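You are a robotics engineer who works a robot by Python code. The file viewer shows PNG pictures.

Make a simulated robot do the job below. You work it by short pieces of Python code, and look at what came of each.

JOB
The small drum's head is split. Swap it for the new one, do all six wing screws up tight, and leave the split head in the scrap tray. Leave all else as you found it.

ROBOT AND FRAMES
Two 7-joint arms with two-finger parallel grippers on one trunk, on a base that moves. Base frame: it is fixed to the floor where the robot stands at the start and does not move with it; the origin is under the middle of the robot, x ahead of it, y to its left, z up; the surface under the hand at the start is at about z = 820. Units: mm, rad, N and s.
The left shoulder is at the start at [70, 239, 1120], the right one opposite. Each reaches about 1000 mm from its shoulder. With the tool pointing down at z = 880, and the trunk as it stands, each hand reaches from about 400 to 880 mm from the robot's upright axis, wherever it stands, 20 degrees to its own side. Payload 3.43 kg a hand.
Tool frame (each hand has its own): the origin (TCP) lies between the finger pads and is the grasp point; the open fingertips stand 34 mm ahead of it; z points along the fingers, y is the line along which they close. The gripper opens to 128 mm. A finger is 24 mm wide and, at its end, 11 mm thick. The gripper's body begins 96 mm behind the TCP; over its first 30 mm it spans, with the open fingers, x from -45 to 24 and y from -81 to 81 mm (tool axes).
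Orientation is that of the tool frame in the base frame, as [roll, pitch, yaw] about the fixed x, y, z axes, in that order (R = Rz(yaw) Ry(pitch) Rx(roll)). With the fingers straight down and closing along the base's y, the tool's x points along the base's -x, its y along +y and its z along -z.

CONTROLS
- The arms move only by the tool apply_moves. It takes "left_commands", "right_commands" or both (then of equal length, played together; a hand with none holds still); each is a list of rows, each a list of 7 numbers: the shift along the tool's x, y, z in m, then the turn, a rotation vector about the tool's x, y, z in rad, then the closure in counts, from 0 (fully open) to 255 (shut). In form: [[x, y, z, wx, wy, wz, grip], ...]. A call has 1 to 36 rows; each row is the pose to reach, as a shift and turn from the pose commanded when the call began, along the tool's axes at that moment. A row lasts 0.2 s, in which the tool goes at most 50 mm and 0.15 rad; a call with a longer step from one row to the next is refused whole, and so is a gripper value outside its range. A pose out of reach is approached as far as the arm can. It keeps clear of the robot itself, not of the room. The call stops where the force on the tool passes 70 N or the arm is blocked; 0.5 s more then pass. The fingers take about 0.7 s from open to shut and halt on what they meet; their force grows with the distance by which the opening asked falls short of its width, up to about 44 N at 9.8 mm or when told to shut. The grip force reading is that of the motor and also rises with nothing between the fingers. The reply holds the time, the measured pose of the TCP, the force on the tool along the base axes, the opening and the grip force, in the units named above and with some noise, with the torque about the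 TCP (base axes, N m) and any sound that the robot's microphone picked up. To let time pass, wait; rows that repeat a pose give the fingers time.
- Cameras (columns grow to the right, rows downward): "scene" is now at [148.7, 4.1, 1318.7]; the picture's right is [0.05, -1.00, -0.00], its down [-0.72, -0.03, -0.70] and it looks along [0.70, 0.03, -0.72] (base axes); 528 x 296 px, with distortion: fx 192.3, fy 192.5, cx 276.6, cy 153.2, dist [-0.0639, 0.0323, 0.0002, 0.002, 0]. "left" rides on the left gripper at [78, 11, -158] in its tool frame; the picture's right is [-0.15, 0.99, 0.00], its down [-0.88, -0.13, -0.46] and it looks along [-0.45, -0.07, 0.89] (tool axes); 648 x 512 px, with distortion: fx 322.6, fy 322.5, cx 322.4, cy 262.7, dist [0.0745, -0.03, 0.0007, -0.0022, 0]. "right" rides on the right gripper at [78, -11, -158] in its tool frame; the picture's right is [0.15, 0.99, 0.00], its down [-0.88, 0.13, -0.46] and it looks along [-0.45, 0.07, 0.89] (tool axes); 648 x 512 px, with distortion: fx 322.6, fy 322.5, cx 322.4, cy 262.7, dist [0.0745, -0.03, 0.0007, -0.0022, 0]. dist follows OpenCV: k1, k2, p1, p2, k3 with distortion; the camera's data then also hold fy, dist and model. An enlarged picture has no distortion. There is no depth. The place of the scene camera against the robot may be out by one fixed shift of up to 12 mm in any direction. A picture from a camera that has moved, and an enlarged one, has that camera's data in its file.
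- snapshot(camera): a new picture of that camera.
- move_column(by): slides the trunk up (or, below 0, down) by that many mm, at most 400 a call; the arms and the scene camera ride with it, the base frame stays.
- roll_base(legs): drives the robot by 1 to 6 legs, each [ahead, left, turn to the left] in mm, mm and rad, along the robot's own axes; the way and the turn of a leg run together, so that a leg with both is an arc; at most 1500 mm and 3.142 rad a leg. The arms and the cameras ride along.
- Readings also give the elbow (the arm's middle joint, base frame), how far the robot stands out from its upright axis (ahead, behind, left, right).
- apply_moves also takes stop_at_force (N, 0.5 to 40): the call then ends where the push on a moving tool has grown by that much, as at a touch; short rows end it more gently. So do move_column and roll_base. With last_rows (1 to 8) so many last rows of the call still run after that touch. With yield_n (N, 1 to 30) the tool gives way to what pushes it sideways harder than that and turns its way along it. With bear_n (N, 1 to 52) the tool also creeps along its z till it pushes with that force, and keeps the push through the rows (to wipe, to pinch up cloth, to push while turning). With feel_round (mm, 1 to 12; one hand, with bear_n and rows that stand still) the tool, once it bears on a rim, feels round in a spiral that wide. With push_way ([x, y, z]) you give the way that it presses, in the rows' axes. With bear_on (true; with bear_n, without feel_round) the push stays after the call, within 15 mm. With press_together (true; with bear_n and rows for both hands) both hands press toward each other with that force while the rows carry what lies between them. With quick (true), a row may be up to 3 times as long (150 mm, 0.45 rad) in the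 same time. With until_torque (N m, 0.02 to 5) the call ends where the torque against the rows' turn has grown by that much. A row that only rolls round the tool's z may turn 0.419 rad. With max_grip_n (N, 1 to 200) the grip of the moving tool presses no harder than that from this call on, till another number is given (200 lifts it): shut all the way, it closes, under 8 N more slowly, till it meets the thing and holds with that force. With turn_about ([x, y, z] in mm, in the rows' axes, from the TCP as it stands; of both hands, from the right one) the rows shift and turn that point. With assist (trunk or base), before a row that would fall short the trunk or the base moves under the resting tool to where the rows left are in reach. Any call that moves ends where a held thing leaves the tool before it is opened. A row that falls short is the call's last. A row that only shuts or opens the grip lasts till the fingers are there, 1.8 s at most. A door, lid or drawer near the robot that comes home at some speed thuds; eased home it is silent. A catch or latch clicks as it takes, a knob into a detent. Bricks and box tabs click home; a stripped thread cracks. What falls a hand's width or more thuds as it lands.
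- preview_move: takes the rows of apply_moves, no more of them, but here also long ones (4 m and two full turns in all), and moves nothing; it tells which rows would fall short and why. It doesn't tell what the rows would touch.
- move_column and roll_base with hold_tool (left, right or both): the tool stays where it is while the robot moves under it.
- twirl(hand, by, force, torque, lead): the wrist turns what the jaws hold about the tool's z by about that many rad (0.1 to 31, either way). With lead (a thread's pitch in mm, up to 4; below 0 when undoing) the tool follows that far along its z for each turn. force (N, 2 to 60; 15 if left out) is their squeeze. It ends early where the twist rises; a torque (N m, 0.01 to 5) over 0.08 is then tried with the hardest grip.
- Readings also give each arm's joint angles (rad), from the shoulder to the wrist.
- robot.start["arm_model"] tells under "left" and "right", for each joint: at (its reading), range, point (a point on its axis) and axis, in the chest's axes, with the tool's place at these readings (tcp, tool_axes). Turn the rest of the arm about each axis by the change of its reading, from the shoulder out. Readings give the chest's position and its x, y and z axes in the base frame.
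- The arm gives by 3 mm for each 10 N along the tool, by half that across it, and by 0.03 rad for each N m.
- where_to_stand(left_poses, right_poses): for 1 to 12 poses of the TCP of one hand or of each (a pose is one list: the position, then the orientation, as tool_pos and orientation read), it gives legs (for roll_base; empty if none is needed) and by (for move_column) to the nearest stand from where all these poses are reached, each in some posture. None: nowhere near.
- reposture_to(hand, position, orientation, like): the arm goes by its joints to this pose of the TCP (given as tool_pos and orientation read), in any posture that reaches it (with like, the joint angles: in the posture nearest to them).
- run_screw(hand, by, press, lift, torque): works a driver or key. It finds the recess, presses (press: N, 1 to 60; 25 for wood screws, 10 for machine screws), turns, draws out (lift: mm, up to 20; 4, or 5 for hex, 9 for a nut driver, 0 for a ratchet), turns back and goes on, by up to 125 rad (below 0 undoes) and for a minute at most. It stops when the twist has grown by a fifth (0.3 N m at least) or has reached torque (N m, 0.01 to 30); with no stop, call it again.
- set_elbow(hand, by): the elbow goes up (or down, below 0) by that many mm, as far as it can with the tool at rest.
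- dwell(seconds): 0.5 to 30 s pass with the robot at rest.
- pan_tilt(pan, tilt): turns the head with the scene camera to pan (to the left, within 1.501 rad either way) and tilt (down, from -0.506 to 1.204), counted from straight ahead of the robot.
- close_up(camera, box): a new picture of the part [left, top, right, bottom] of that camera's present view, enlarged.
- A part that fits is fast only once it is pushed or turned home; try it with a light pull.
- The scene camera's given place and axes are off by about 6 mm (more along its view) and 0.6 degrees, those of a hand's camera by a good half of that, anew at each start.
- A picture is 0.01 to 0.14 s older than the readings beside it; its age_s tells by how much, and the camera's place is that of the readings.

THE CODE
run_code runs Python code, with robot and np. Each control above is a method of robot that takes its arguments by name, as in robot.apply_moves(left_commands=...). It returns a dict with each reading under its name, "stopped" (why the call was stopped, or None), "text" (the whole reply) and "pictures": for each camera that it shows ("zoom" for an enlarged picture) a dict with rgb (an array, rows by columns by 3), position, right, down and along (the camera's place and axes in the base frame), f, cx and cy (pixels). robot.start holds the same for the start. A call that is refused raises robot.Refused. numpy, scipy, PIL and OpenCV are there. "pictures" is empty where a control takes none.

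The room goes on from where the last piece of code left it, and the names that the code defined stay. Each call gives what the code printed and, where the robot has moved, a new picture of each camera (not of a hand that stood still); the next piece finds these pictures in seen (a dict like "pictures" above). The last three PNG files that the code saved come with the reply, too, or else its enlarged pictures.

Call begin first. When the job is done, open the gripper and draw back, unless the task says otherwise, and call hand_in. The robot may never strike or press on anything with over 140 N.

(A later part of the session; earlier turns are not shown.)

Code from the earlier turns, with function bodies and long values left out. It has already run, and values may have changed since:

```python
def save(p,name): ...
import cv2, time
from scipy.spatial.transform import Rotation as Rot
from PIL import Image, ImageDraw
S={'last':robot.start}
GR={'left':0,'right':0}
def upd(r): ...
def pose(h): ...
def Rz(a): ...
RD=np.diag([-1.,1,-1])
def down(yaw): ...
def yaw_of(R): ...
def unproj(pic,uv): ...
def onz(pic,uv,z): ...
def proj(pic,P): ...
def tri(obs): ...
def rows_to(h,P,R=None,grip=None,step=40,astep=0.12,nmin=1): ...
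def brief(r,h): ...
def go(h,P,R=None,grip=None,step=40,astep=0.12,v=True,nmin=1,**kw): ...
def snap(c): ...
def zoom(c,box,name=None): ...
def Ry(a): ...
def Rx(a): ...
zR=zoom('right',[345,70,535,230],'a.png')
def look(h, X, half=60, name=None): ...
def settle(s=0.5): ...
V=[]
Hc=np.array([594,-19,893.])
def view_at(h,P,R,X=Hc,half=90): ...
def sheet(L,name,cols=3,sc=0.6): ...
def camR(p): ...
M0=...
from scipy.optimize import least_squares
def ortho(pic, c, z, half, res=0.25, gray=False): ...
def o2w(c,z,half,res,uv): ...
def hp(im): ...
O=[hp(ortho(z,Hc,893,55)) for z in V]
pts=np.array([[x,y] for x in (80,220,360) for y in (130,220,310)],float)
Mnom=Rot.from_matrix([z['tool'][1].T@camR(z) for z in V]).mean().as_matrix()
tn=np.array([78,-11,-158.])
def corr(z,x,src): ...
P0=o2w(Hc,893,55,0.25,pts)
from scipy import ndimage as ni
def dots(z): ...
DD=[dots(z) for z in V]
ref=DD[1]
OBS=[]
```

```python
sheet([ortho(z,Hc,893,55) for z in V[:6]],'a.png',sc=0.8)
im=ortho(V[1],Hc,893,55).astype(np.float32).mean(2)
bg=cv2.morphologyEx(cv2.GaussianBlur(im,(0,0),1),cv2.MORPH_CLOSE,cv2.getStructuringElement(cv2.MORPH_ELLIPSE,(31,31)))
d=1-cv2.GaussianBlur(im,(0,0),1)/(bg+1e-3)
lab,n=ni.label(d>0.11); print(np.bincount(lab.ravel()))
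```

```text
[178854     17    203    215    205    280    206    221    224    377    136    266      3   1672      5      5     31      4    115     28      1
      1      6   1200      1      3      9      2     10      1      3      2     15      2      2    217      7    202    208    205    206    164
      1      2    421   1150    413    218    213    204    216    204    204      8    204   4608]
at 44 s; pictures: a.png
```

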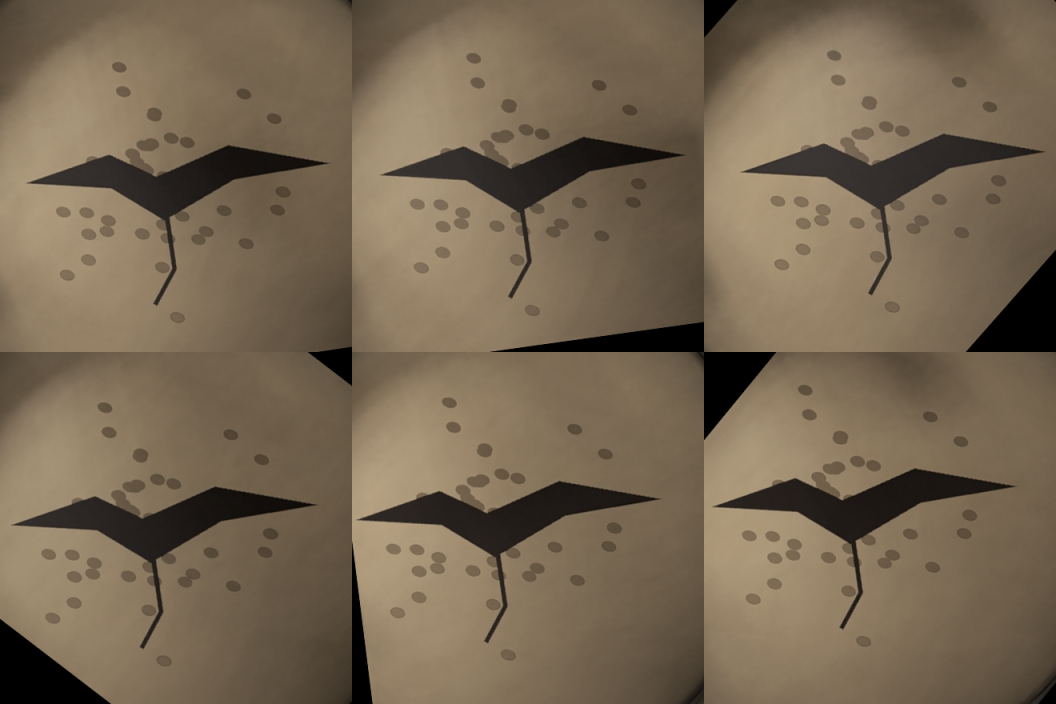

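```python
def dots(z):
    im=ortho(z,Hc,893,55).astype(np.float32).mean(2)
    bg=cv2.morphologyEx(cv2.GaussianBlur(im,(0,0),1),cv2.MORPH_CLOSE,cv2.getStructuringElement(cv2.MORPH_ELLIPSE,(31,31)))
    d=1-cv2.GaussianBlur(im,(0,0),1)/(bg+1e-3)
    lab,n=ni.label(d>0.11); out=[]
    for i in range(1,n+1):
        m=lab==i; a=m.sum()
        if 150<a<260:
            yy,xx=np.nonzero(m); ev=np.linalg.eigvalsh(np.cov(xx,yy))
            if ev[1]/ev[0]<2.6: out.append([xx.mean(),yy.mean()])
    return np.array(out)
DD=[dots(z) for z in V]; print([len(d) for d in DD])
ref=DD[1]; OBS=[]
for z,d in zip(V,DD):
    best=None
    for a in d:
        for b in ref:
            s=a-b
            if np.linalg.norm(s)>60: continue
            D=np.linalg.norm(ref[:,None]+s-d[None],axis=2); sc_=(D.min(1)<7).sum()
            if best is None or sc_>best[0]: best=(sc_,s,D)
    D=best[2]; ok=D.min(1)<7; idx=np.nonzero(ok)[0]; q=d[D.argmin(1)[ok]]
    OBS.append((idx,proj(z,o2w(Hc,893,55,0.25,q)))); print(best[0],(q-ref[idx]).mean(0)*.25)
P0=o2w(Hc,893,55,0.25,ref)
for src in ('cam','tool'):
    def res(x):
        P=x[7:].reshape(-1,2);P=np.c_[P,np.full(len(P),x[6])]
        return np.concatenate([(proj(corr(z,x,src),P[i])-ob).ravel()/z['f']*280 for z,(i,ob) in zip(V,OBS)]+[x[:3]/3*2,x[3:6]/0.006*2])
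    s=least_squares(res,np.r_[np.zeros(6),893,P0[:,:2].ravel()],x_scale=np.r_[1,1,1,.003,.003,.003,np.ones(1+2*len(P0))])
    print(src,s.x[:3],s.x[3:6]*1000,'rms mm',np.sqrt(np.mean(s.fun[:-6]**2)),s.x[6],s.x[7:].reshape(-1,2).mean(0),P0.mean(0))
    k=0;o=[]
    for i,ob in OBS: o.append(s.fun[k:k+2*len(i)].reshape(-1,2).mean(0)); k+=2*len(i)
    print(np.array(o).T)
    S['cal_'+src]=s.x[:6]
```

```text
[17, 19, 19, 17, 19, 17, 19, 19, 19, 19, 19]
17 [-0.878  2.476]
19 [0. 0.]
19 [ 2.565 -0.977]
17 [-5.137 -0.62 ]
19 [-7.539 -2.352]
17 [-6.426 -6.431]
19 [-5.868 -2.171]
19 [-4.883  1.88 ]
19 [-1.923  1.05 ]
19 [-0.822  1.057]
19 [-0.82   0.151]
cam [1.991 2.087 9.857] [-3.308 -5.981  3.742] rms mm 0.6068544534737937 894.5652894356156 [593.94  -15.728] [589.987 -17.685 893.   ]
[[-0.211  1.034  0.37  -0.759  0.432  0.228  0.018 -1.205 -0.168 -0.03   0.158]
 [ 1.187 -0.64   0.547 -0.601  0.483 -0.477 -0.302  0.449  0.219  0.25  -1.076]]
tool [1.696 3.887 4.708] [-4.214 -5.605 -6.037] rms mm 0.6041248110834742 896.7841401979309 [594.675 -15.571] [589.987 -17.685 893.   ]
[[-0.033  0.597  0.134  0.322 -0.268  0.54  -0.686 -0.661  0.523 -0.049 -0.444]
 [ 0.012  1.389 -0.573  0.524 -1.326  0.724  0.105 -0.746  0.431 -0.225 -0.107]]
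at 44 s; pictures: none, as the robot has not moved
```

```python
def basecam(z):
    p,Rt=z['tool']; R1=Rt@Mnom; p1=p+Rt@tn; R2=camR(z); p2=np.array(z['position'])
    return (p1+p2)/2, Rot.from_matrix([R1,R2]).mean().as_matrix()
def corr(z,x,src=None):
    pc,Rc=basecam(z)
    R2=Rc@Rot.from_rotvec(x[3:6]).as_matrix(); o=dict(z)
    o.update(position=pc+Rc@x[:3],right=R2[:,0],down=R2[:,1],along=R2[:,2]); return o
def res(x):
    P=x[7:].reshape(-1,2);P=np.c_[P,np.full(len(P),x[6])]
    return np.concatenate([(proj(corr(z,x),P[i])-ob).ravel()/z['f']*280 for z,(i,ob) in zip(V,OBS)]+[x[:3]/np.array([3,3,6])*2,x[3:6]/0.006*2])
s=least_squares(res,np.r_[np.zeros(6),893,P0[:,:2].ravel()],x_scale=np.r_[1,1,1,.003,.003,.003,np.ones(1+2*len(P0))])
print(s.x[:3],s.x[3:6]*1000,'rms mm',np.sqrt(np.mean(s.fun[:-6]**2)),s.x[6],s.x[7:].reshape(-1,2).mean(0))
CAL=s.x[:6]
print(np.mean([z['tool'][1].T@(z['position']-z['tool'][0]) for z in V],0))
def toolcam(z,x):
    R2=Mnom@Rot.from_rotvec(x[3:6]).as_matrix(); o=dict(z)
    o.update(position=tn+Mnom@x[:3],right=R2[:,0],down=R2[:,1],along=R2[:,2]); return o
def mark(z,uvs,col=(0,255,0),im=None,r=3):
    im=z['rgb'].copy() if im is None else im
    for u,v in uvs:
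        if abs(u)<5000 and abs(v)<5000: cv2.drawMarker(im,(int(round(u)),int(round(v))),col,cv2.MARKER_CROSS,2*r+1,1)
    return im
FT=[]
for box,sg,nm in [([160,165,268,250],-1,'a.png'),([385,200,493,285],1,'b.png')]:
    z=zoom('right',box); FT.append(z)
    Pt=[[x,sg*64,34] for x in (-12,0,12)]
    im=mark(z,proj(toolcam(z,CAL),Pt)); im=mark(z,proj(toolcam(z,CAL*0),Pt),(255,0,0),im)
    Image.fromarray(im).save(nm)
```

```text
[ 1.758  2.452 10.241] [-3.181 -5.326 -1.263] rms mm 0.3448582543035321 895.5853408841225 [594.267 -15.732]
[  78.233  -12.06  -158.602]
at 44 s; pictures: a.png, b.png
```

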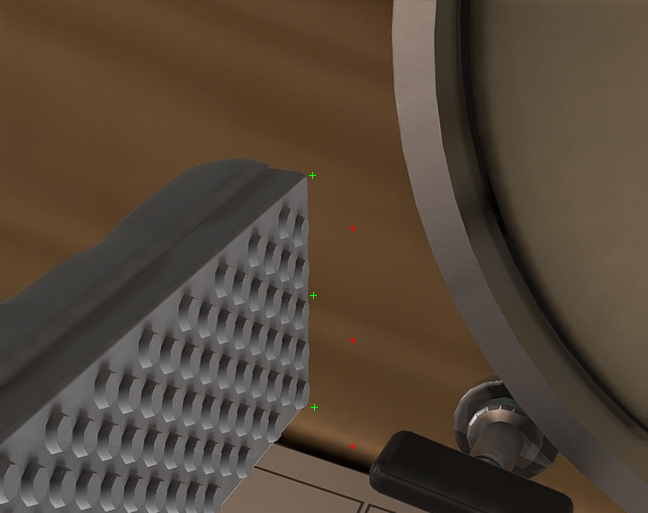

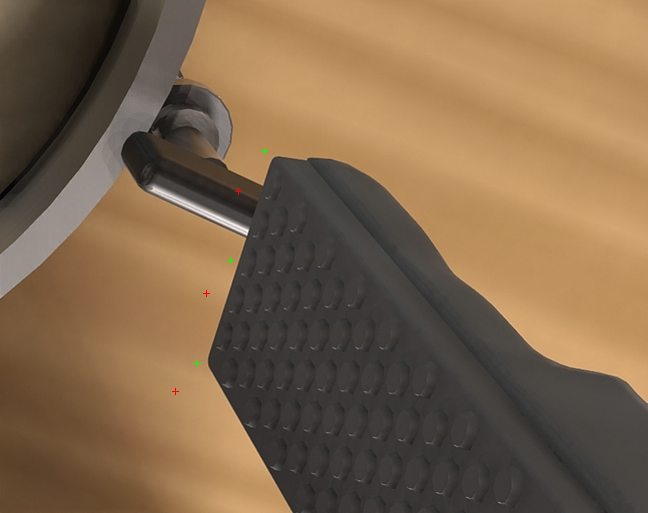

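```python
tn=np.array([78.2,-11.4,-158.4])
fobs=[(FT[0],[[12,-64,34],[-12,-64,34]],[[307,173],[309,406]]),(FT[1],[[12,64,34],[-12,64,34]],[[272,156],[207,363]])]
def res(x):
    P=x[7:].reshape(-1,2);P=np.c_[P,np.full(len(P),x[6])]
    f=[(proj(toolcam(z,x),Pt)-np.array(uv)).ravel()/z['f']*200*6 for z,Pt,uv in fobs]
    return np.concatenate([(proj(corr(z,x),P[i])-ob).ravel()/z['f']*280 for z,(i,ob) in zip(V,OBS)]+f+[x[:3]/np.array([3,3,6])*2,x[3:6]/0.006*2])
s=least_squares(res,np.r_[np.zeros(6),893,P0[:,:2].ravel()],x_scale=np.r_[1,1,1,.003,.003,.003,np.ones(1+2*len(P0))])
print(s.x[:3],s.x[3:6]*1000,'rms mm',np.sqrt(np.mean(s.fun[:-14]**2)),s.fun[-14:-6]/6,s.x[6],s.x[7:].reshape(-1,2).mean(0))
CAL=s.x[:6]
def rawlook(h,X,half=60):
    r=robot.snapshot(camera=h); p=r['pictures'][h]; p['tool']=pose(h)
    if h=='right': p=corr(p,CAL)
    uv=proj(p,X)[0]
    w=half;hh=half*512/648
    l=min(max(uv[0]-w,0),648-2*w);t=min(max(uv[1]-hh,0),512-2*hh)
    z=zoom(h,[l,t,l+2*w,t+2*hh]); z['tool']=pose(h); return z
def lk(X,half=60,name=None):
    z=corr(rawlook('right',X,half),CAL)
    if name: save(z,name)
    return z
go('right',[590,-16,1040],down(0.25),v=False);settle()
Z1=lk([597,-16,917],150,'a.png')
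go('right',[590,-16,1040],down(-1.9),v=False);settle()
Z2=lk([597,-16,917],150,'b.png')
```

```text
[ 1.577  2.537 12.595] [-1.483 -3.688 -2.546] rms mm 0.35457432266045624 [ 0.086  0.021  0.046  0.162  0.044 -0.382 -0.276  0.347] 895.581893253816 [594.268 -15.807]
at 50 s; pictures: scene, right, a.png, b.png
```

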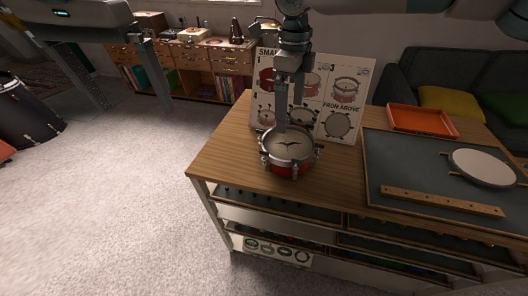

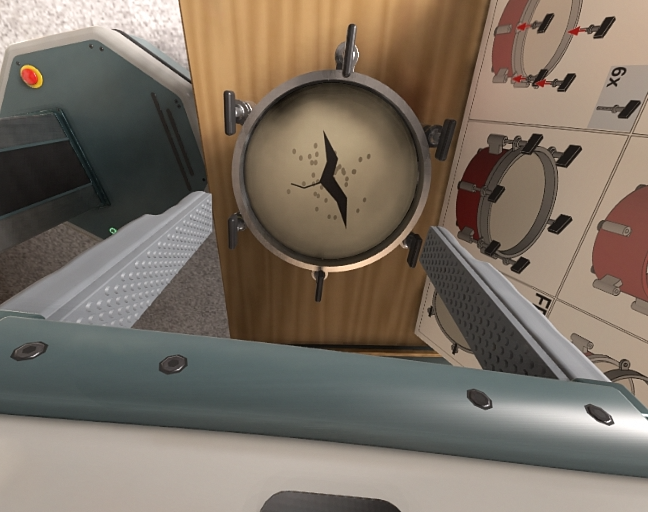

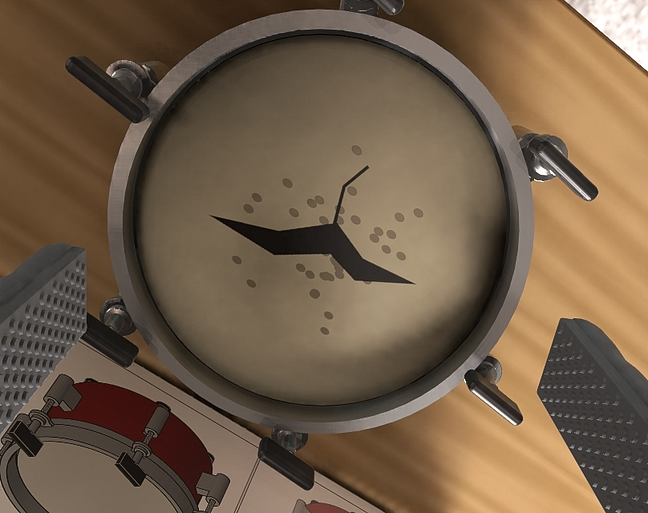

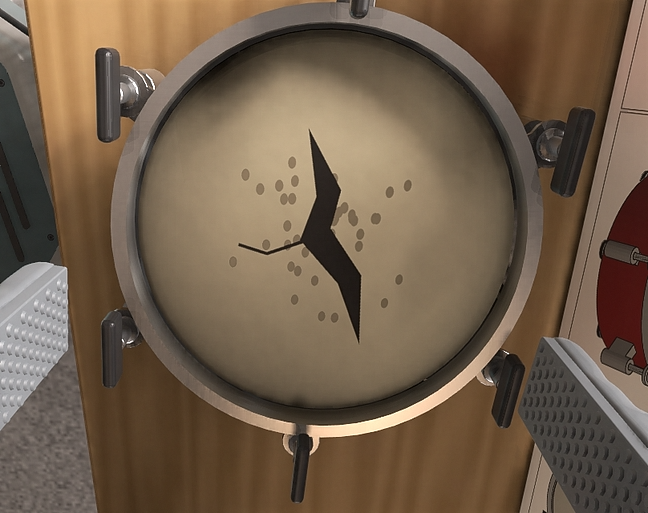

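```python
def basecam(z):
    R2=camR(z); p2=np.array(z['position'])
    if 'tool' not in z: return p2,R2
    p,Rt=z['tool']; R1=Rt@Mnom; p1=p+Rt@tn
    return (p1+p2)/2, Rot.from_matrix([R1,R2]).mean().as_matrix()
zRc=corr(zR,CAL)
for n,a,b,c in [('A',(191,228),(106,89),(299,468)),('C',(540,361),(573,174),(107,95)),('E',(172,456),(286,463),(570,152)),('B',(476,222),None,(112,349)),('D',(372,459),(495,398),None),('F',(68,361),None,(508,390))]:
    print(n,tri([(p,u) for p,u in ((zRc,a),(Z1,b),(Z2,c)) if u is not None]))
c=np.array([598,-16.])
a=ortho(Z1,c,906,120,0.3);b=ortho(Z2,c,906,120,0.3)
Image.fromarray(((a.astype(int)+b)//2).astype(np.uint8)).save('a.png')
a=ortho(Z1,c,926,120,0.3);b=ortho(Z2,c,926,120,0.3)
Image.fromarray(((a.astype(int)+b)//2).astype(np.uint8)).save('b.png')
```

```text
A (array([ 570.532, -108.796,  917.878]), [0.21267413284409684, 0.9932628311394247, 1.1694720574364088])
C (array([532.668,  54.056, 918.378]), [1.3861521604486706, 2.602604905892816, 1.7345366883222766])
E (array([690.379,   4.668, 918.278]), [0.43754487473645987, 0.6098033527055629, 0.9884954594689596])
B (array([504.985, -38.906, 917.721]), [0.31937262214871726, 0.31937262214869955])
D (array([626.409,  75.712, 916.979]), [0.003934750178105563, 0.003934750177920304])
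F (array([663.668, -86.7  , 917.435]), [0.670985047050294, 0.6709850470500334])
at 50 s; pictures: a.png, b.png
```

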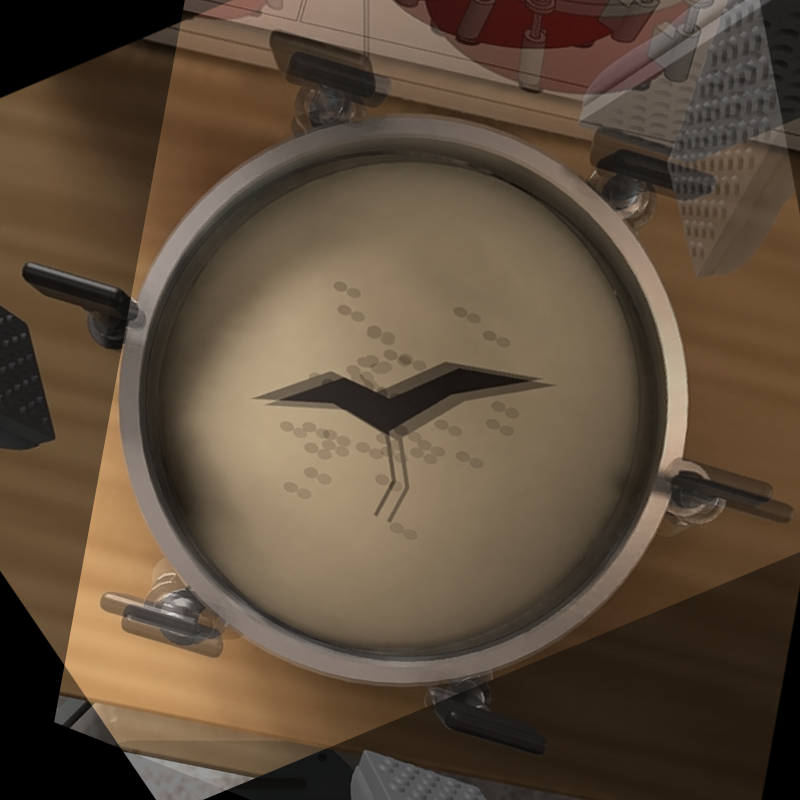

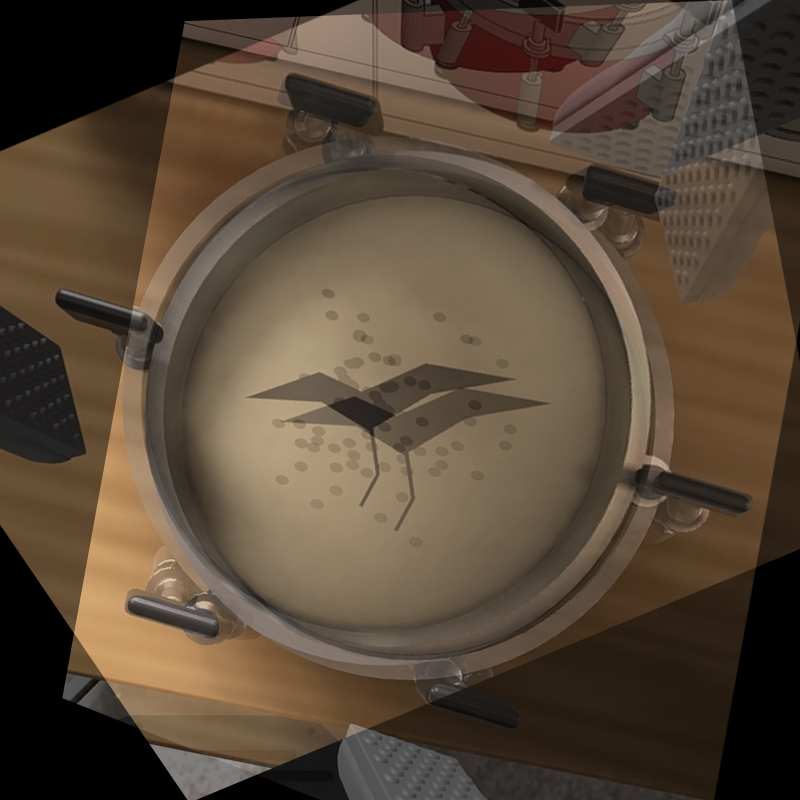

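```python
DC=np.array([597.8,-16.9]); A0=np.radians(13.5); RS=96.7
def spos(k,DC_=None,A_=None):
    a=(A0 if A_ is None else A_)+np.radians(60)*'EDCBAF'.index(k)
    return (DC if DC_ is None else DC_)+RS*np.array([np.cos(a),np.sin(a)])
for k in 'ABCDEF': print(k,spos(k))
go('right',[520,-200,1060],down(0),v=False)
Rv=Rz(0.75)@Ry(-0.85)@RD
print(robot.preview_move(right_commands=rows_to('right',[490,-170,960],Rv))['text'])
```

```text
A [ 570.336 -109.618]
B [503.772 -39.474]
C [531.236  53.244]
D [625.264  75.818]
E [691.828   5.674]
F [664.364 -87.044]
right hand would fall short: row 9, 10 (row 9: joint 4 at its end (1 is at the shoulder); short by 9.0 mm and 0.087 rad; the last pose is in reach with the trunk moved by -100.0 mm; with assist the robot looks for a place from which the rows are in reach)
at 54 s; pictures: scene, right
```

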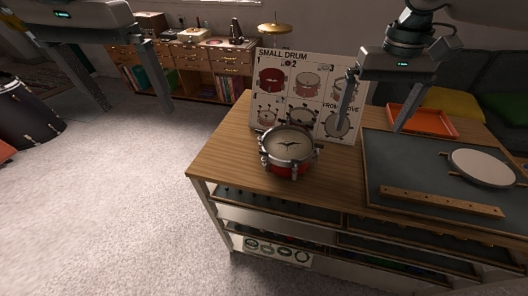

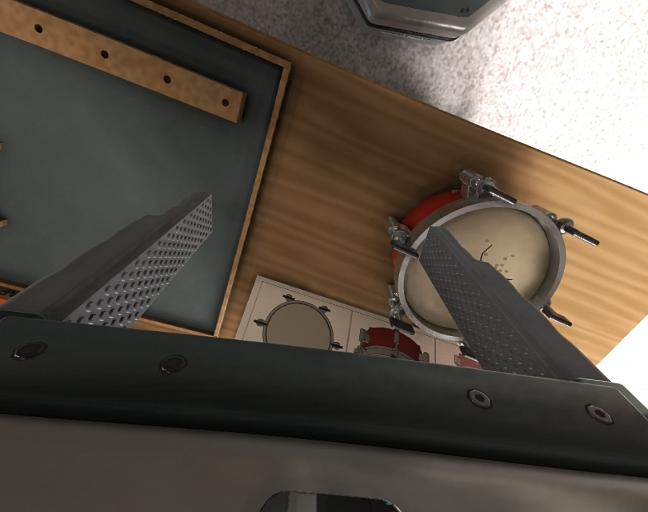

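```python
Rv=Rz(1.0)@Ry(-0.75)@RD
Pv=[525,-200,950]
t=robot.preview_move(right_commands=rows_to('right',Pv,Rv))['text'];print(t)
if 'every row' in t:
    go('right',Pv,Rv);settle()
    ZA=lk([*spos('A'),885],54); ZB=lk([*spos('B'),885],54)
    def ruler(z,xy,z0,z1,name=None,off=0):
        im=z['rgb'].copy()
        for zz in range(z0,z1+1,5):
            u,v=proj(z,[[xy[0],xy[1],zz]])[0]
            cv2.line(im,(int(u)-2,int(v)),(int(u)+2,int(v)),(0,255,0),1)
            if zz%10==0: cv2.putText(im,str(zz),(int(u)+70,int(v)+4),0,0.4,(0,255,0),1); cv2.line(im,(int(u)+50,int(v)),(int(u)+68,int(v)),(0,255,0),1)
        if name: Image.fromarray(im).save(name)
        return im
    ruler(ZA,spos('A'),820,930,'a.png');ruler(ZB,spos('B'),820,930,'b.png')
```

```text
every row is in reach
right stop: None t 57.4 pos [525.5, -200.5, 949.0] ori [3.138, 0.749, -2.153] F [0.0, 0.2, 0.1] T [-0.03, 0.02, 0.02] w 127.9 gf 0.1
at 58 s; pictures: scene, right, a.png, b.png
```

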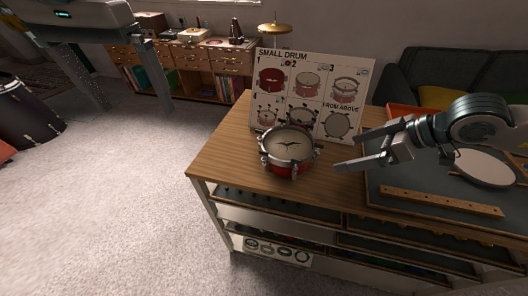

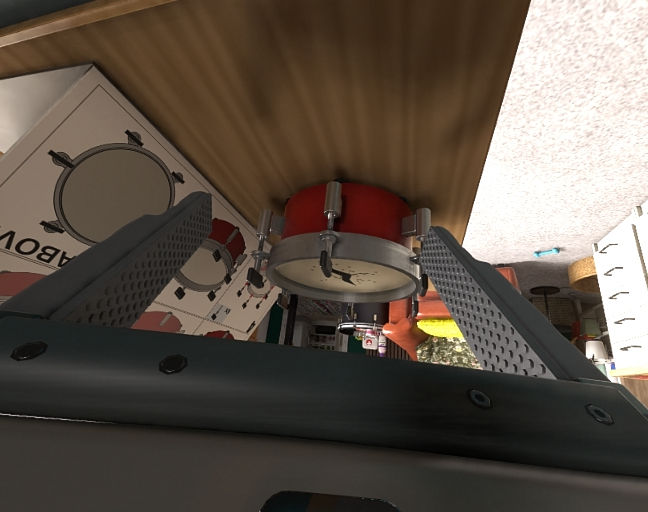

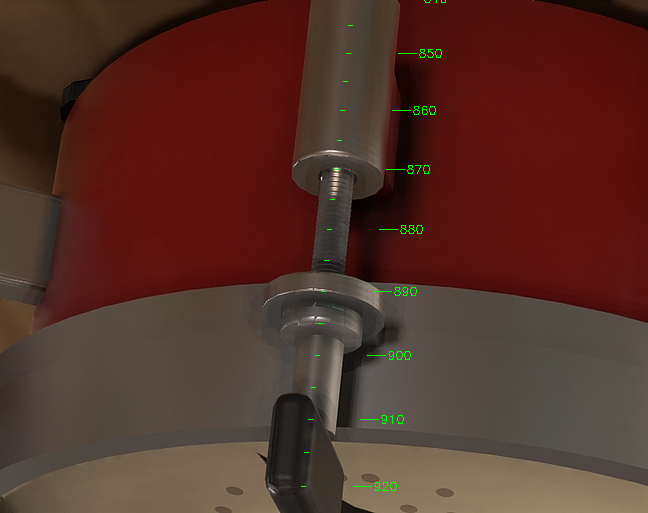

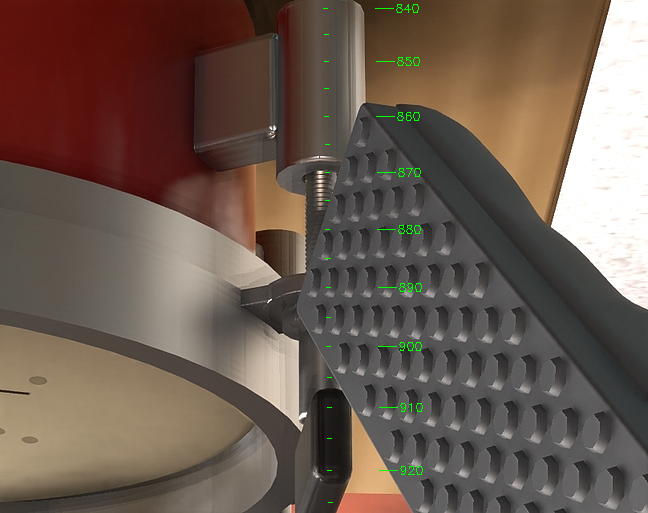

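```python
go('right',[520,-300,1020],down(0),v=False)
go('right',[480,-440,990],down(0.15),v=False);settle()
K1=lk([450,-440,845],230,'a.png')
go('right',[470,-440,990],down(-1.7),v=False);settle()
K2=lk([450,-440,845],300,'b.png')
```

```text
at 67 s; pictures: scene, right, a.png, b.png
```

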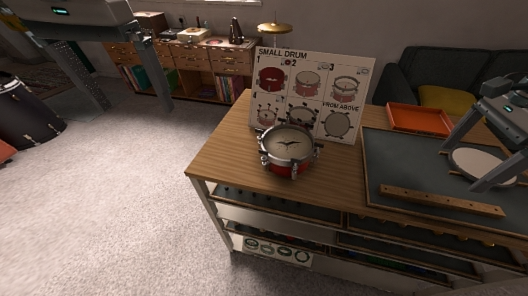

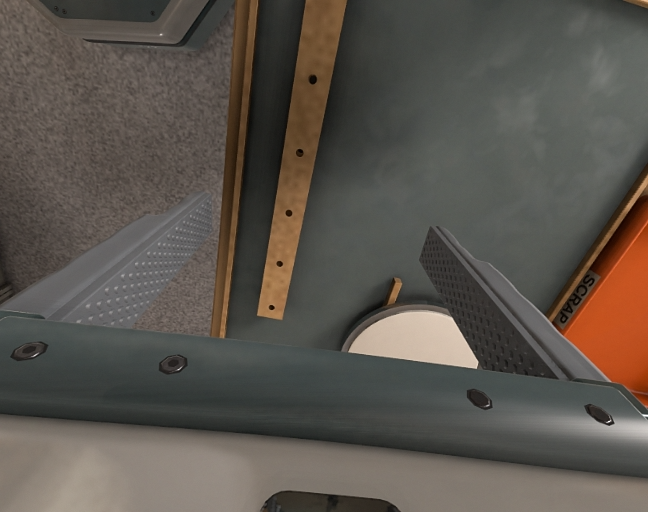

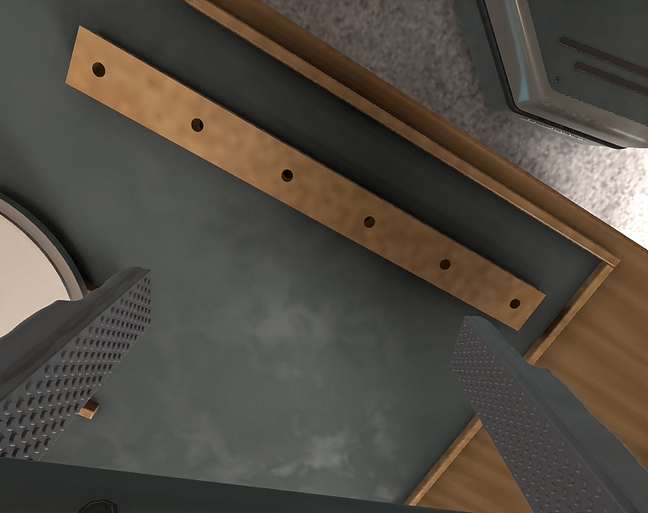

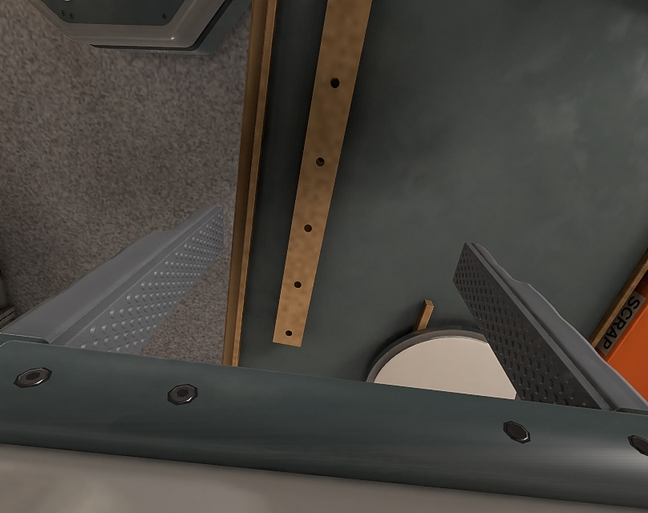

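```python
h1=[(515,303.5),(445,264.5),(369.5,221.5),(287,175.5),(197,125),(98.5,69.5)]
h2=[None,(335,83),(320,161.5),(308,228),(297.5,285),(289,333)]
for a,b in zip(h1,h2):
    if b: print(tri([(K1,a),(K2,b)]))
go('right',[600,-600,1010],down(-0.7),v=False);settle()
N1=lk([582,-661,845],180,'a.png')
```

```text
(array([ 461.009, -359.6  ,  852.474]), [0.7726040993697795, 0.7726040993697035])
(array([ 450.233, -412.388,  851.698]), [0.597380369400306, 0.5973803694002988])
(array([ 439.869, -465.583,  851.977]), [0.553461545989881, 0.5534615459900495])
(array([ 429.359, -518.479,  853.534]), [0.5758609964862306, 0.5758609964862695])
(array([ 418.927, -572.077,  851.683]), [0.5919878419531366, 0.591987841953181])
at 70 s; pictures: scene, right, a.png
```

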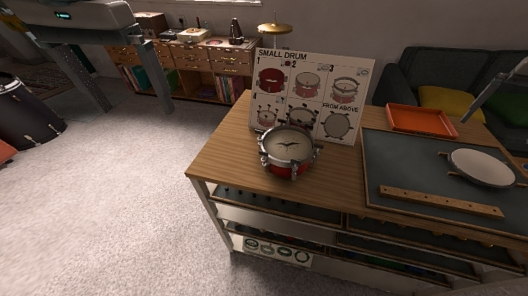

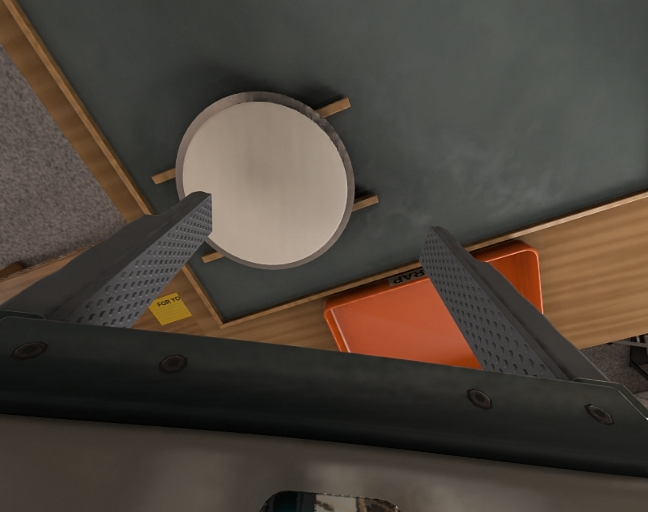

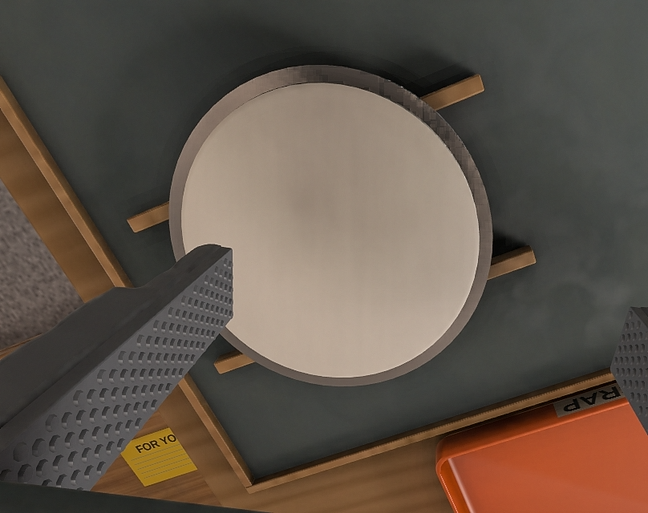

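```python
print(onz(N1,(160,455),820))
Xn=onz(N1,(160,455),820)[0]
go('right',[560,-660,1000],Rz(-0.9)@Ry(-0.45)@RD,v=True);settle()
z=lk(Xn,54,'a.png')
N2=lk([582,-661,845],160,'b.png')
```

```text
[[ 641.517 -847.039  820.   ]]
right stop: None t 71.1 pos [560.0, -660.8, 1000.8] ori [-3.141, 0.452, 2.242] F [-0.5, 0.4, -0.3] T [0.02, 0.0, -0.02] w 127.9 gf 0.1
at 72 s; pictures: scene, right, a.png, b.png
```

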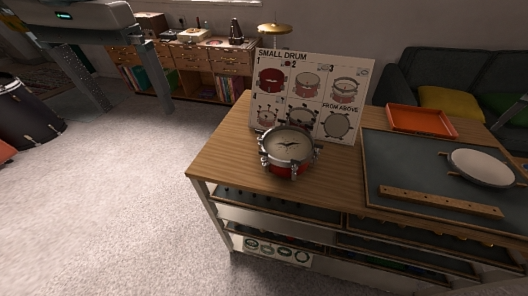

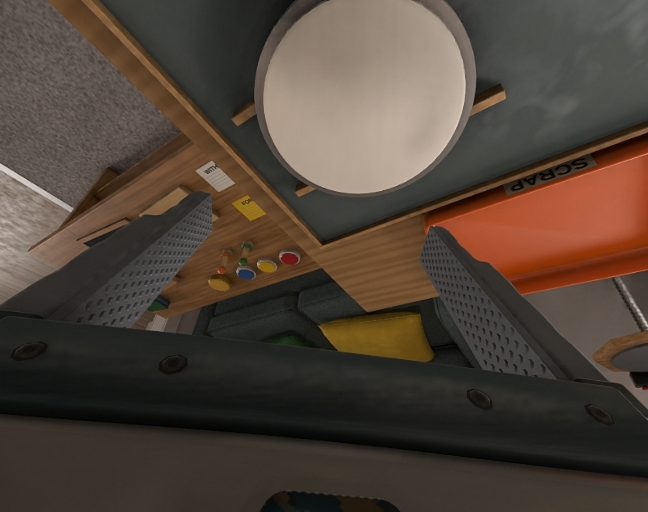

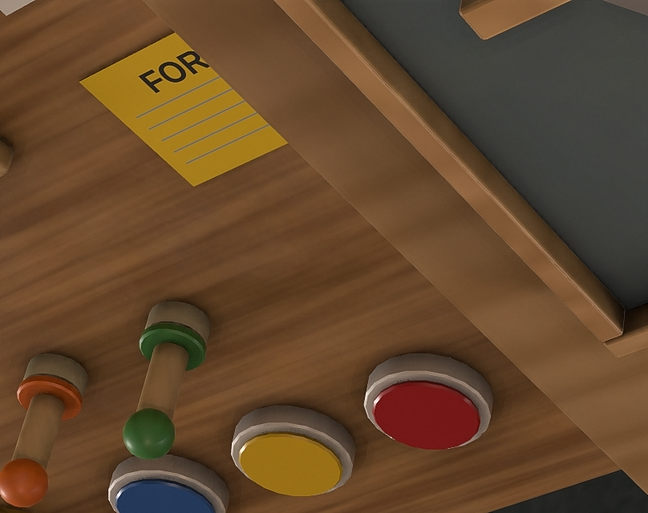

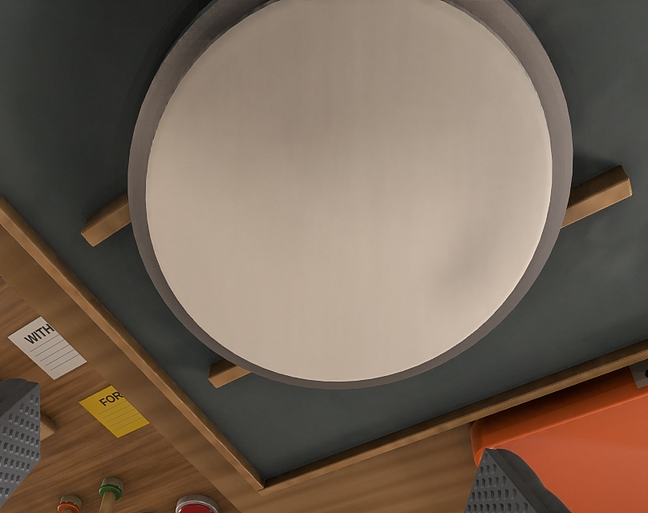

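```python
for Pv,Rv in [([490,-610,900],Rz(-0.45)@Ry(-0.9)@RD),([490,-600,900],Rz(-0.5)@Ry(-0.8)@RD)]:
    t=robot.preview_move(right_commands=rows_to('right',Pv,Rv))['text'];print(t)
    print('cam',np.array(Pv)+Rv@tn,'tip',np.array(Pv)+Rv@[0,0,34])
```

```text
every row is in reach
cam [ 329.544 -545.151  937.207] tip [ 513.982 -621.584  878.865]
every row is in reach
cam [ 337.003 -529.407  954.261] tip [ 511.404 -611.693  876.312]
at 72 s; pictures: scene
```

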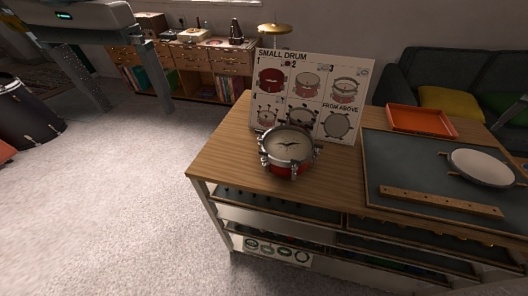

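```python
Rv=Rz(-0.45)@Ry(-0.9)@RD
go('right',[480,-605,980],Rv,v=False)
go('right',[480,-605,915],Rv);settle()
N3=lk([575,-655,845],140,'a.png')
N4=lk([510,-620,840],54,'b.png')
```

```text
right stop: None t 74.2 pos [478.3, -606.4, 912.2] ori [3.14, 0.902, 2.694] F [0.5, -0.8, -0.1] T [0.01, 0.04, 0.0] w 127.9 gf 0.0
at 75 s; pictures: scene, right, a.png, b.png
```

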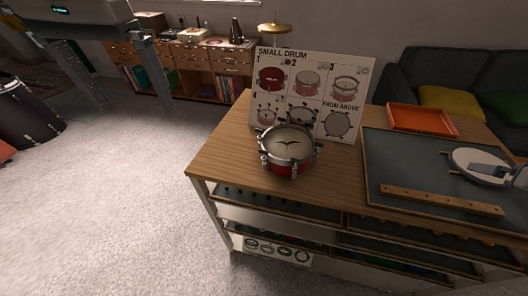

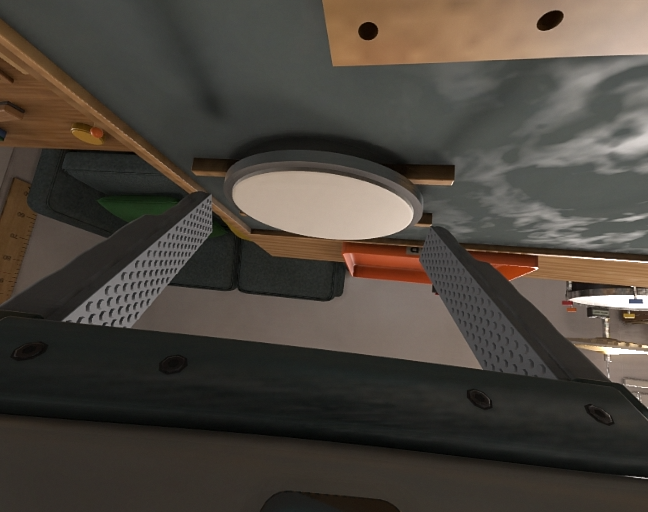

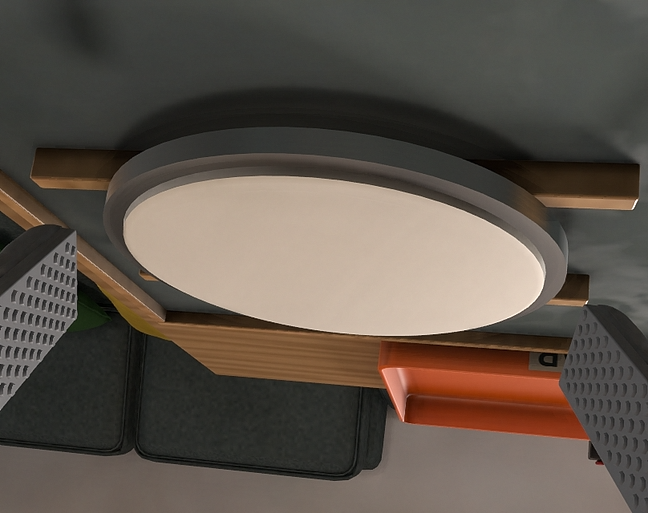

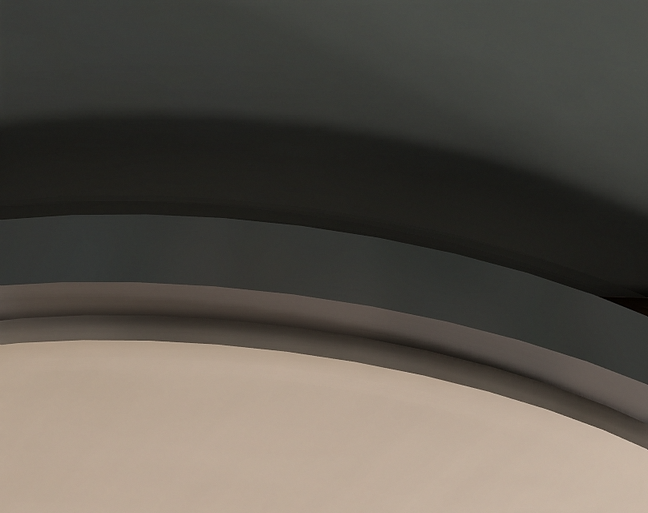

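```python
film=[(N1,[(320,83),(181,225),(478,240),(345,377),(440,137),(215,130),(440,335)]),(N2,[(146,195),(552,160),(335,381),(200,325),(480,318),(190,65)]),(N3,[(124,220),(290,176),(545,280),(380,336),(200,292),(450,207)]),(N4,[(100,340),(400,366),(640,445)])]
ringtop=[(N1,[(169,215),(492,240),(345,386)]),(N2,[(128,185),(572,150),(335,389)]),(N3,[(285,153)]),(N4,[(100,282),(400,311),(640,381)])]
ringbot=[(N3,[(290,127),(150,148),(480,166)]),(N4,[(130,214),(400,244),(640,313)])]
def cres(L,c,r,z): return np.concatenate([np.linalg.norm(onz(p,uv,z)[:,:2]-c,axis=1)-r for p,uv in L])
f=lambda x: np.r_[cres(film,x[:2],x[2],x[3]),cres(ringtop,x[:2],x[4],x[5]),cres(ringbot,x[:2],x[4],x[6])]
s=least_squares(f,[575,-655,76,850,83,846,838]);print(s.x,s.fun)
NH=s.x
print('slat top corner',tri([(N1,(483,91)),(N2,(633,194)),(N3,(638,198))]),tri([(N1,(135,232)),(N2,(92,246)),(N3,(46,188))]))
print('slat bottom',tri([(N2,(623,166)),(N3,(640,165)),(N1,(477,73))]))
print('mat corner',tri([(N1,(253,479)),(N2,(262,480))]))
print('tray',onz(N1,[(440,440),(435,465)],850))
go('right',[480,-605,1000],Rv,v=False)
go('right',[620,-480,1120],Rz(-0.2)@Ry(-0.35)@RD);settle()
T1=lk([850,-570,840],200,'a.png')
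```

```text
[ 581.362 -651.902   76.868  850.677   84.66   848.285  840.428] [ 0.205  0.193  0.456  0.255  1.521 -0.534 -0.263  0.522  0.095  1.589  0.965 -2.072  0.499  1.737 -0.133 -0.014  3.009 -6.03  -1.643 -0.07   0.402
 -0.687 -0.707  0.173 -0.296  0.097 -0.632  0.972  0.372  0.226 -0.042 -0.416  0.277  0.837 -0.461  0.408 -0.447 -0.36 ]
slat top corner (array([ 585.362, -552.97 ,  853.536]), [26.85143130094862, 47.57022145399654, 27.774172779141026]) (array([ 521.157, -740.264,  840.048]), [0.6072495565332809, 0.9677578837130457, 0.3718508991648473])
slat bottom (array([ 578.147, -551.958,  846.085]), [48.236841805956594, 27.812398783157906, 27.436668012705724])
mat corner (array([ 686.658, -799.63 ,  829.593]), [0.7798663628032854, 0.7798663628032881])
tray [[ 715.144 -666.262  850.   ]
 [ 729.604 -678.799  850.   ]]
right stop: None t 77.6 pos [622.6, -477.8, 1120.3] ori [3.139, 0.342, 2.942] F [0.2, -0.6, 0.3] T [0.02, -0.01, -0.01] w 127.9 gf 0.1
at 78 s; pictures: scene, right, a.png
```

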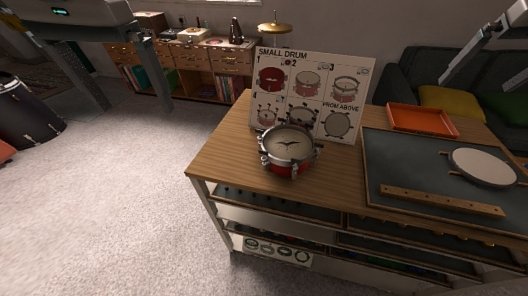

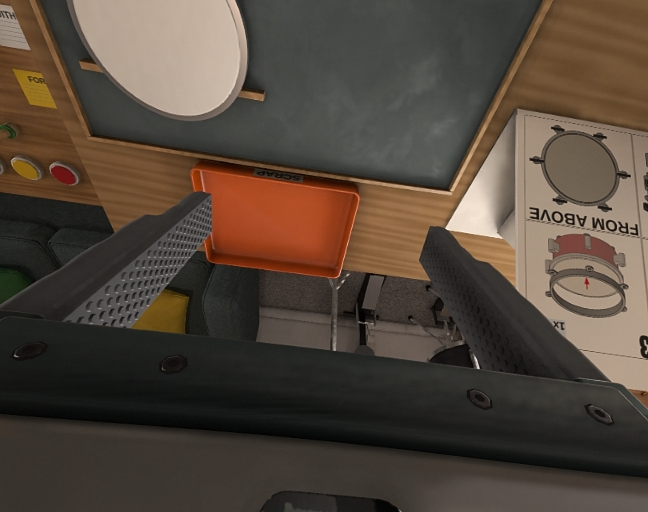

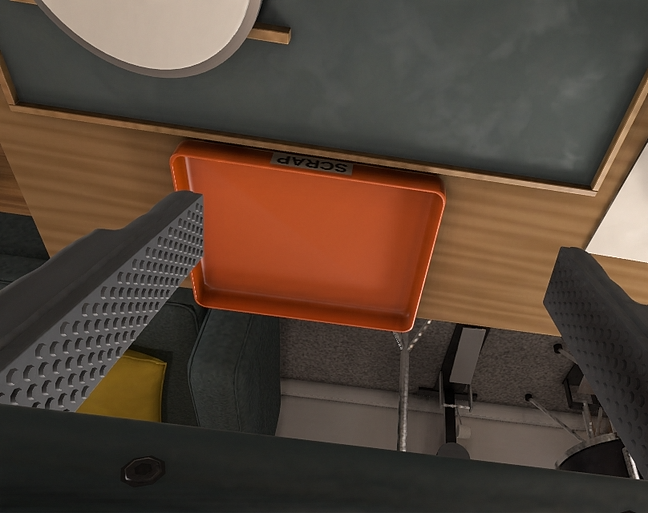

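```python
CMD={h:pose(h) for h in ('left','right')}
def cnt(w): return int(round(np.clip(255*(1-w/128.),0,255)))
def resync(h,a=1.0):
    p,R=pose(h); pc,Rc=CMD[h]
    CMD[h]=(pc+a*(p-pc), Rc@Rot.from_rotvec(a*Rot.from_matrix(Rc.T@R).as_rotvec()).as_matrix())
def mkrows(h,poses,grips):
    p0,R0=CMD[h]
    return [[*map(float,R0.T@(np.array(P,float)-p0)/1000),*map(float,Rot.from_matrix(R0.T@R).as_rotvec()),int(g)] for (P,R),g in zip(poses,grips)]
def interp(a,b,n):
    w=Rot.from_matrix(a[1].T@b[1]).as_rotvec()
    return [(a[0]+(np.array(b[0],float)-a[0])*k/n, a[1]@Rot.from_rotvec(w*k/n).as_matrix()) for k in range(1,n+1)]
def nsteps(a,b,step,astep):
    return int(max(1,np.ceil(np.linalg.norm(np.array(b[0])-a[0])/step),np.ceil(Rot.from_matrix(a[1].T@b[1]).magnitude()/astep)))
def go(h,P=None,R=None,grip=None,step=40,astep=0.13,v=True,hold=0,filt=0.25,**kw):
    a=CMD[h]; b=(a[0] if P is None else np.array(P,float), a[1] if R is None else R)
    n=nsteps(a,b,step,astep); ps=interp(a,b,n)+[b]*hold
    if grip is not None: GR[h]=grip
    r=upd(robot.apply_moves(**{h+'_commands':mkrows(h,ps,[GR[h]]*len(ps))},**kw))
    CMD[h]=b
    if r['stopped'] or np.linalg.norm(pose(h)[0]-b[0])>6 or 'bear_n' in kw or 'yield_n' in kw: 
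        if not r['stopped'] and 'bear_n' not in kw: print('OFF TARGET',r['text'][:300])
        resync(h)
    elif filt: resync(h,filt)
    if v: brief(r,h)
    return r
def roll(h,ang,dz=0,grip=None,st=0.4,v=True,hold=0,**kw):
    # turn about tool z by ang (positive = clockwise from above), shift dz along tool z
    n=int(np.ceil(abs(ang)/st-1e-9)); n=max(n,1)
    if grip is not None: GR[h]=grip
    rows=[[0,0,dz/1000*k/n,0,0,ang*k/n,GR[h]] for k in range(1,n+1)]; rows+=[rows[-1]]*hold
    r=upd(robot.apply_moves(**{h+'_commands':rows},**kw))
    p,R=CMD[h]; CMD[h]=(p+R[:,2]*dz,R@Rz(ang))
    if r['stopped']:
        # keep place and tilt, take the roll from the reading
        Rm=pose(h)[1]; d=R.T@Rm; a=np.arctan2(d[1,0]-d[0,1],d[0,0]+d[1,1]); resync(h)
    if v: brief(r,h)
    return r
def grip(h,w,v=True,**kw):
    GR[h]=cnt(w); r=upd(robot.apply_moves(**{h+'_commands':[[0,0,0,0,0,0,GR[h]]]},**kw))
    if v: brief(r,h)
    return r
t0=time.time()
go('right',[540,-250,1050],down(-0.6),grip=cnt(40))
go('right',[*spos('B'),990],down(-1.827))
settle()
z=lk([*spos('B'),925],54)
p,R=pose('right')
Pt=[p+R@np.array([x,y,34]) for x in (-12,12) for y in (-20,20)]
im=mark(z,proj(z,Pt)); im=mark(z,proj(z,[[*spos('B'),925]]),(255,0,0),im); Image.fromarray(im).save('a.png')
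print(time.time()-t0)
```

```text
right stop: None t 80.9 pos [539.9, -246.7, 1048.0] ori [-3.137, 0.001, 2.541] F [0.4, -0.3, 1.3] T [0.0, 0.03, -0.02] w 40.1 gf 0.1
right stop: None t 83.6 pos [502.9, -38.7, 988.7] ori [-3.141, 0.006, 1.311] F [0.4, -0.2, -1.2] T [0.0, 0.01, -0.02] w 40.1 gf 0.1
4.670031785964966
at 84 s; pictures: scene, right, a.png
```

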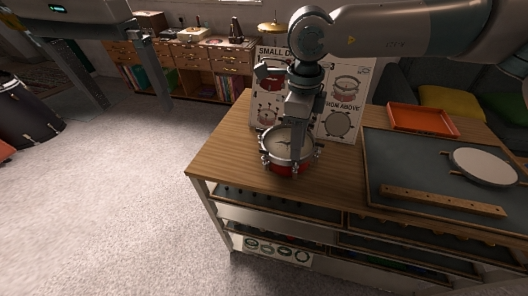

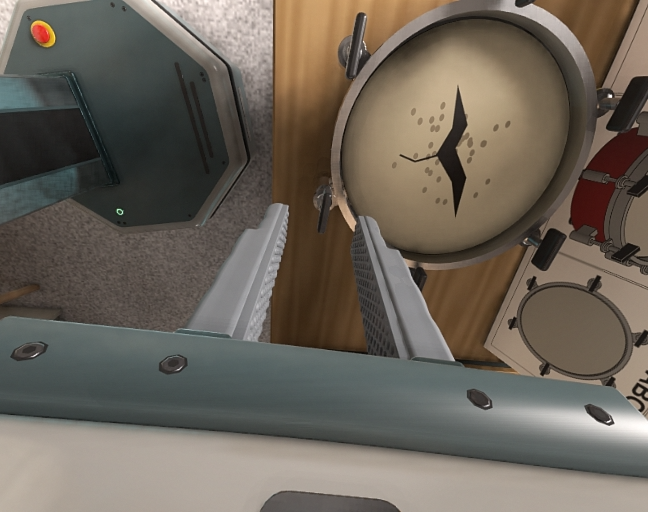

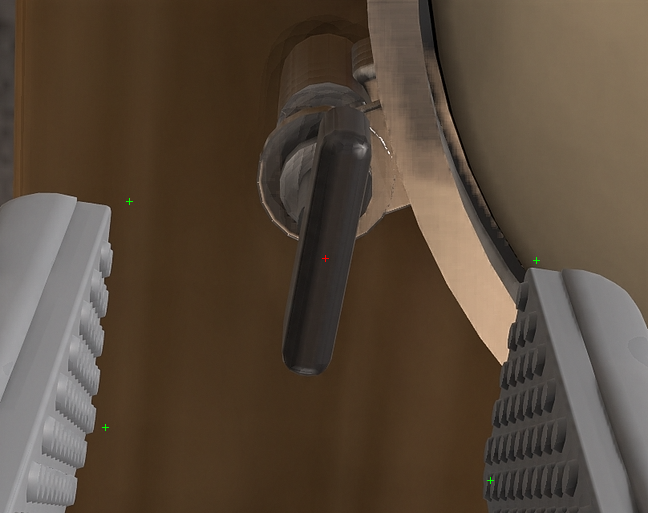

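```python
def tz(Xt,half=54,name=None):
    # enlarged picture round a point given in the tool frame; camera data in the tool frame
    p=toolcam(dict(robot.start['pictures']['right']),CAL); uv=proj(p,Xt)[0]
    w=half;hh=half*512/648
    l=min(max(uv[0]-w,0),648-2*w);t=min(max(uv[1]-hh,0),512-2*hh)
    z=toolcam(zoom('right',[l,t,l+2*w,t+2*hh]),CAL)
    if name: save(z,name)
    return z
def poly(z,P,im=None,col=(0,255,0),closed=True):
    im=z['rgb'].copy() if im is None else im
    uv=proj(z,P); cv2.polylines(im,[np.round(uv*16).astype(np.int32)],closed,col,1,cv2.LINE_AA,4); return im
def circ(c,r,zz,n=48): 
    a=np.linspace(0,2*np.pi,n,endpoint=False); return np.c_[c[0]+r*np.cos(a),c[1]+r*np.sin(a),np.full(n,zz)]
go('right',[*spos('B'),945],step=10,stop_at_force=5);settle()
z=tz([0,0,25])
zt=pose('right')[0][2]-925
im=poly(z,[[14,3,zt],[14,-3,zt],[-14,-3,zt],[-14,3,zt]]); im=poly(z,circ((0,0),9,zt+31.5),im,(255,0,0))
im=mark(z,proj(z,[[x,y,34] for x in (-12,12) for y in (-20,20)]),im=im)
Image.fromarray(im).save('a.png')
```

```text
right stop: None t 87.2 pos [503.0, -40.3, 945.1] ori [3.141, 0.004, 1.311] F [-0.1, -0.3, 0.2] T [-0.01, 0.0, 0.0] w 40.1 gf 0.0
at 88 s; pictures: scene, right, a.png
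```

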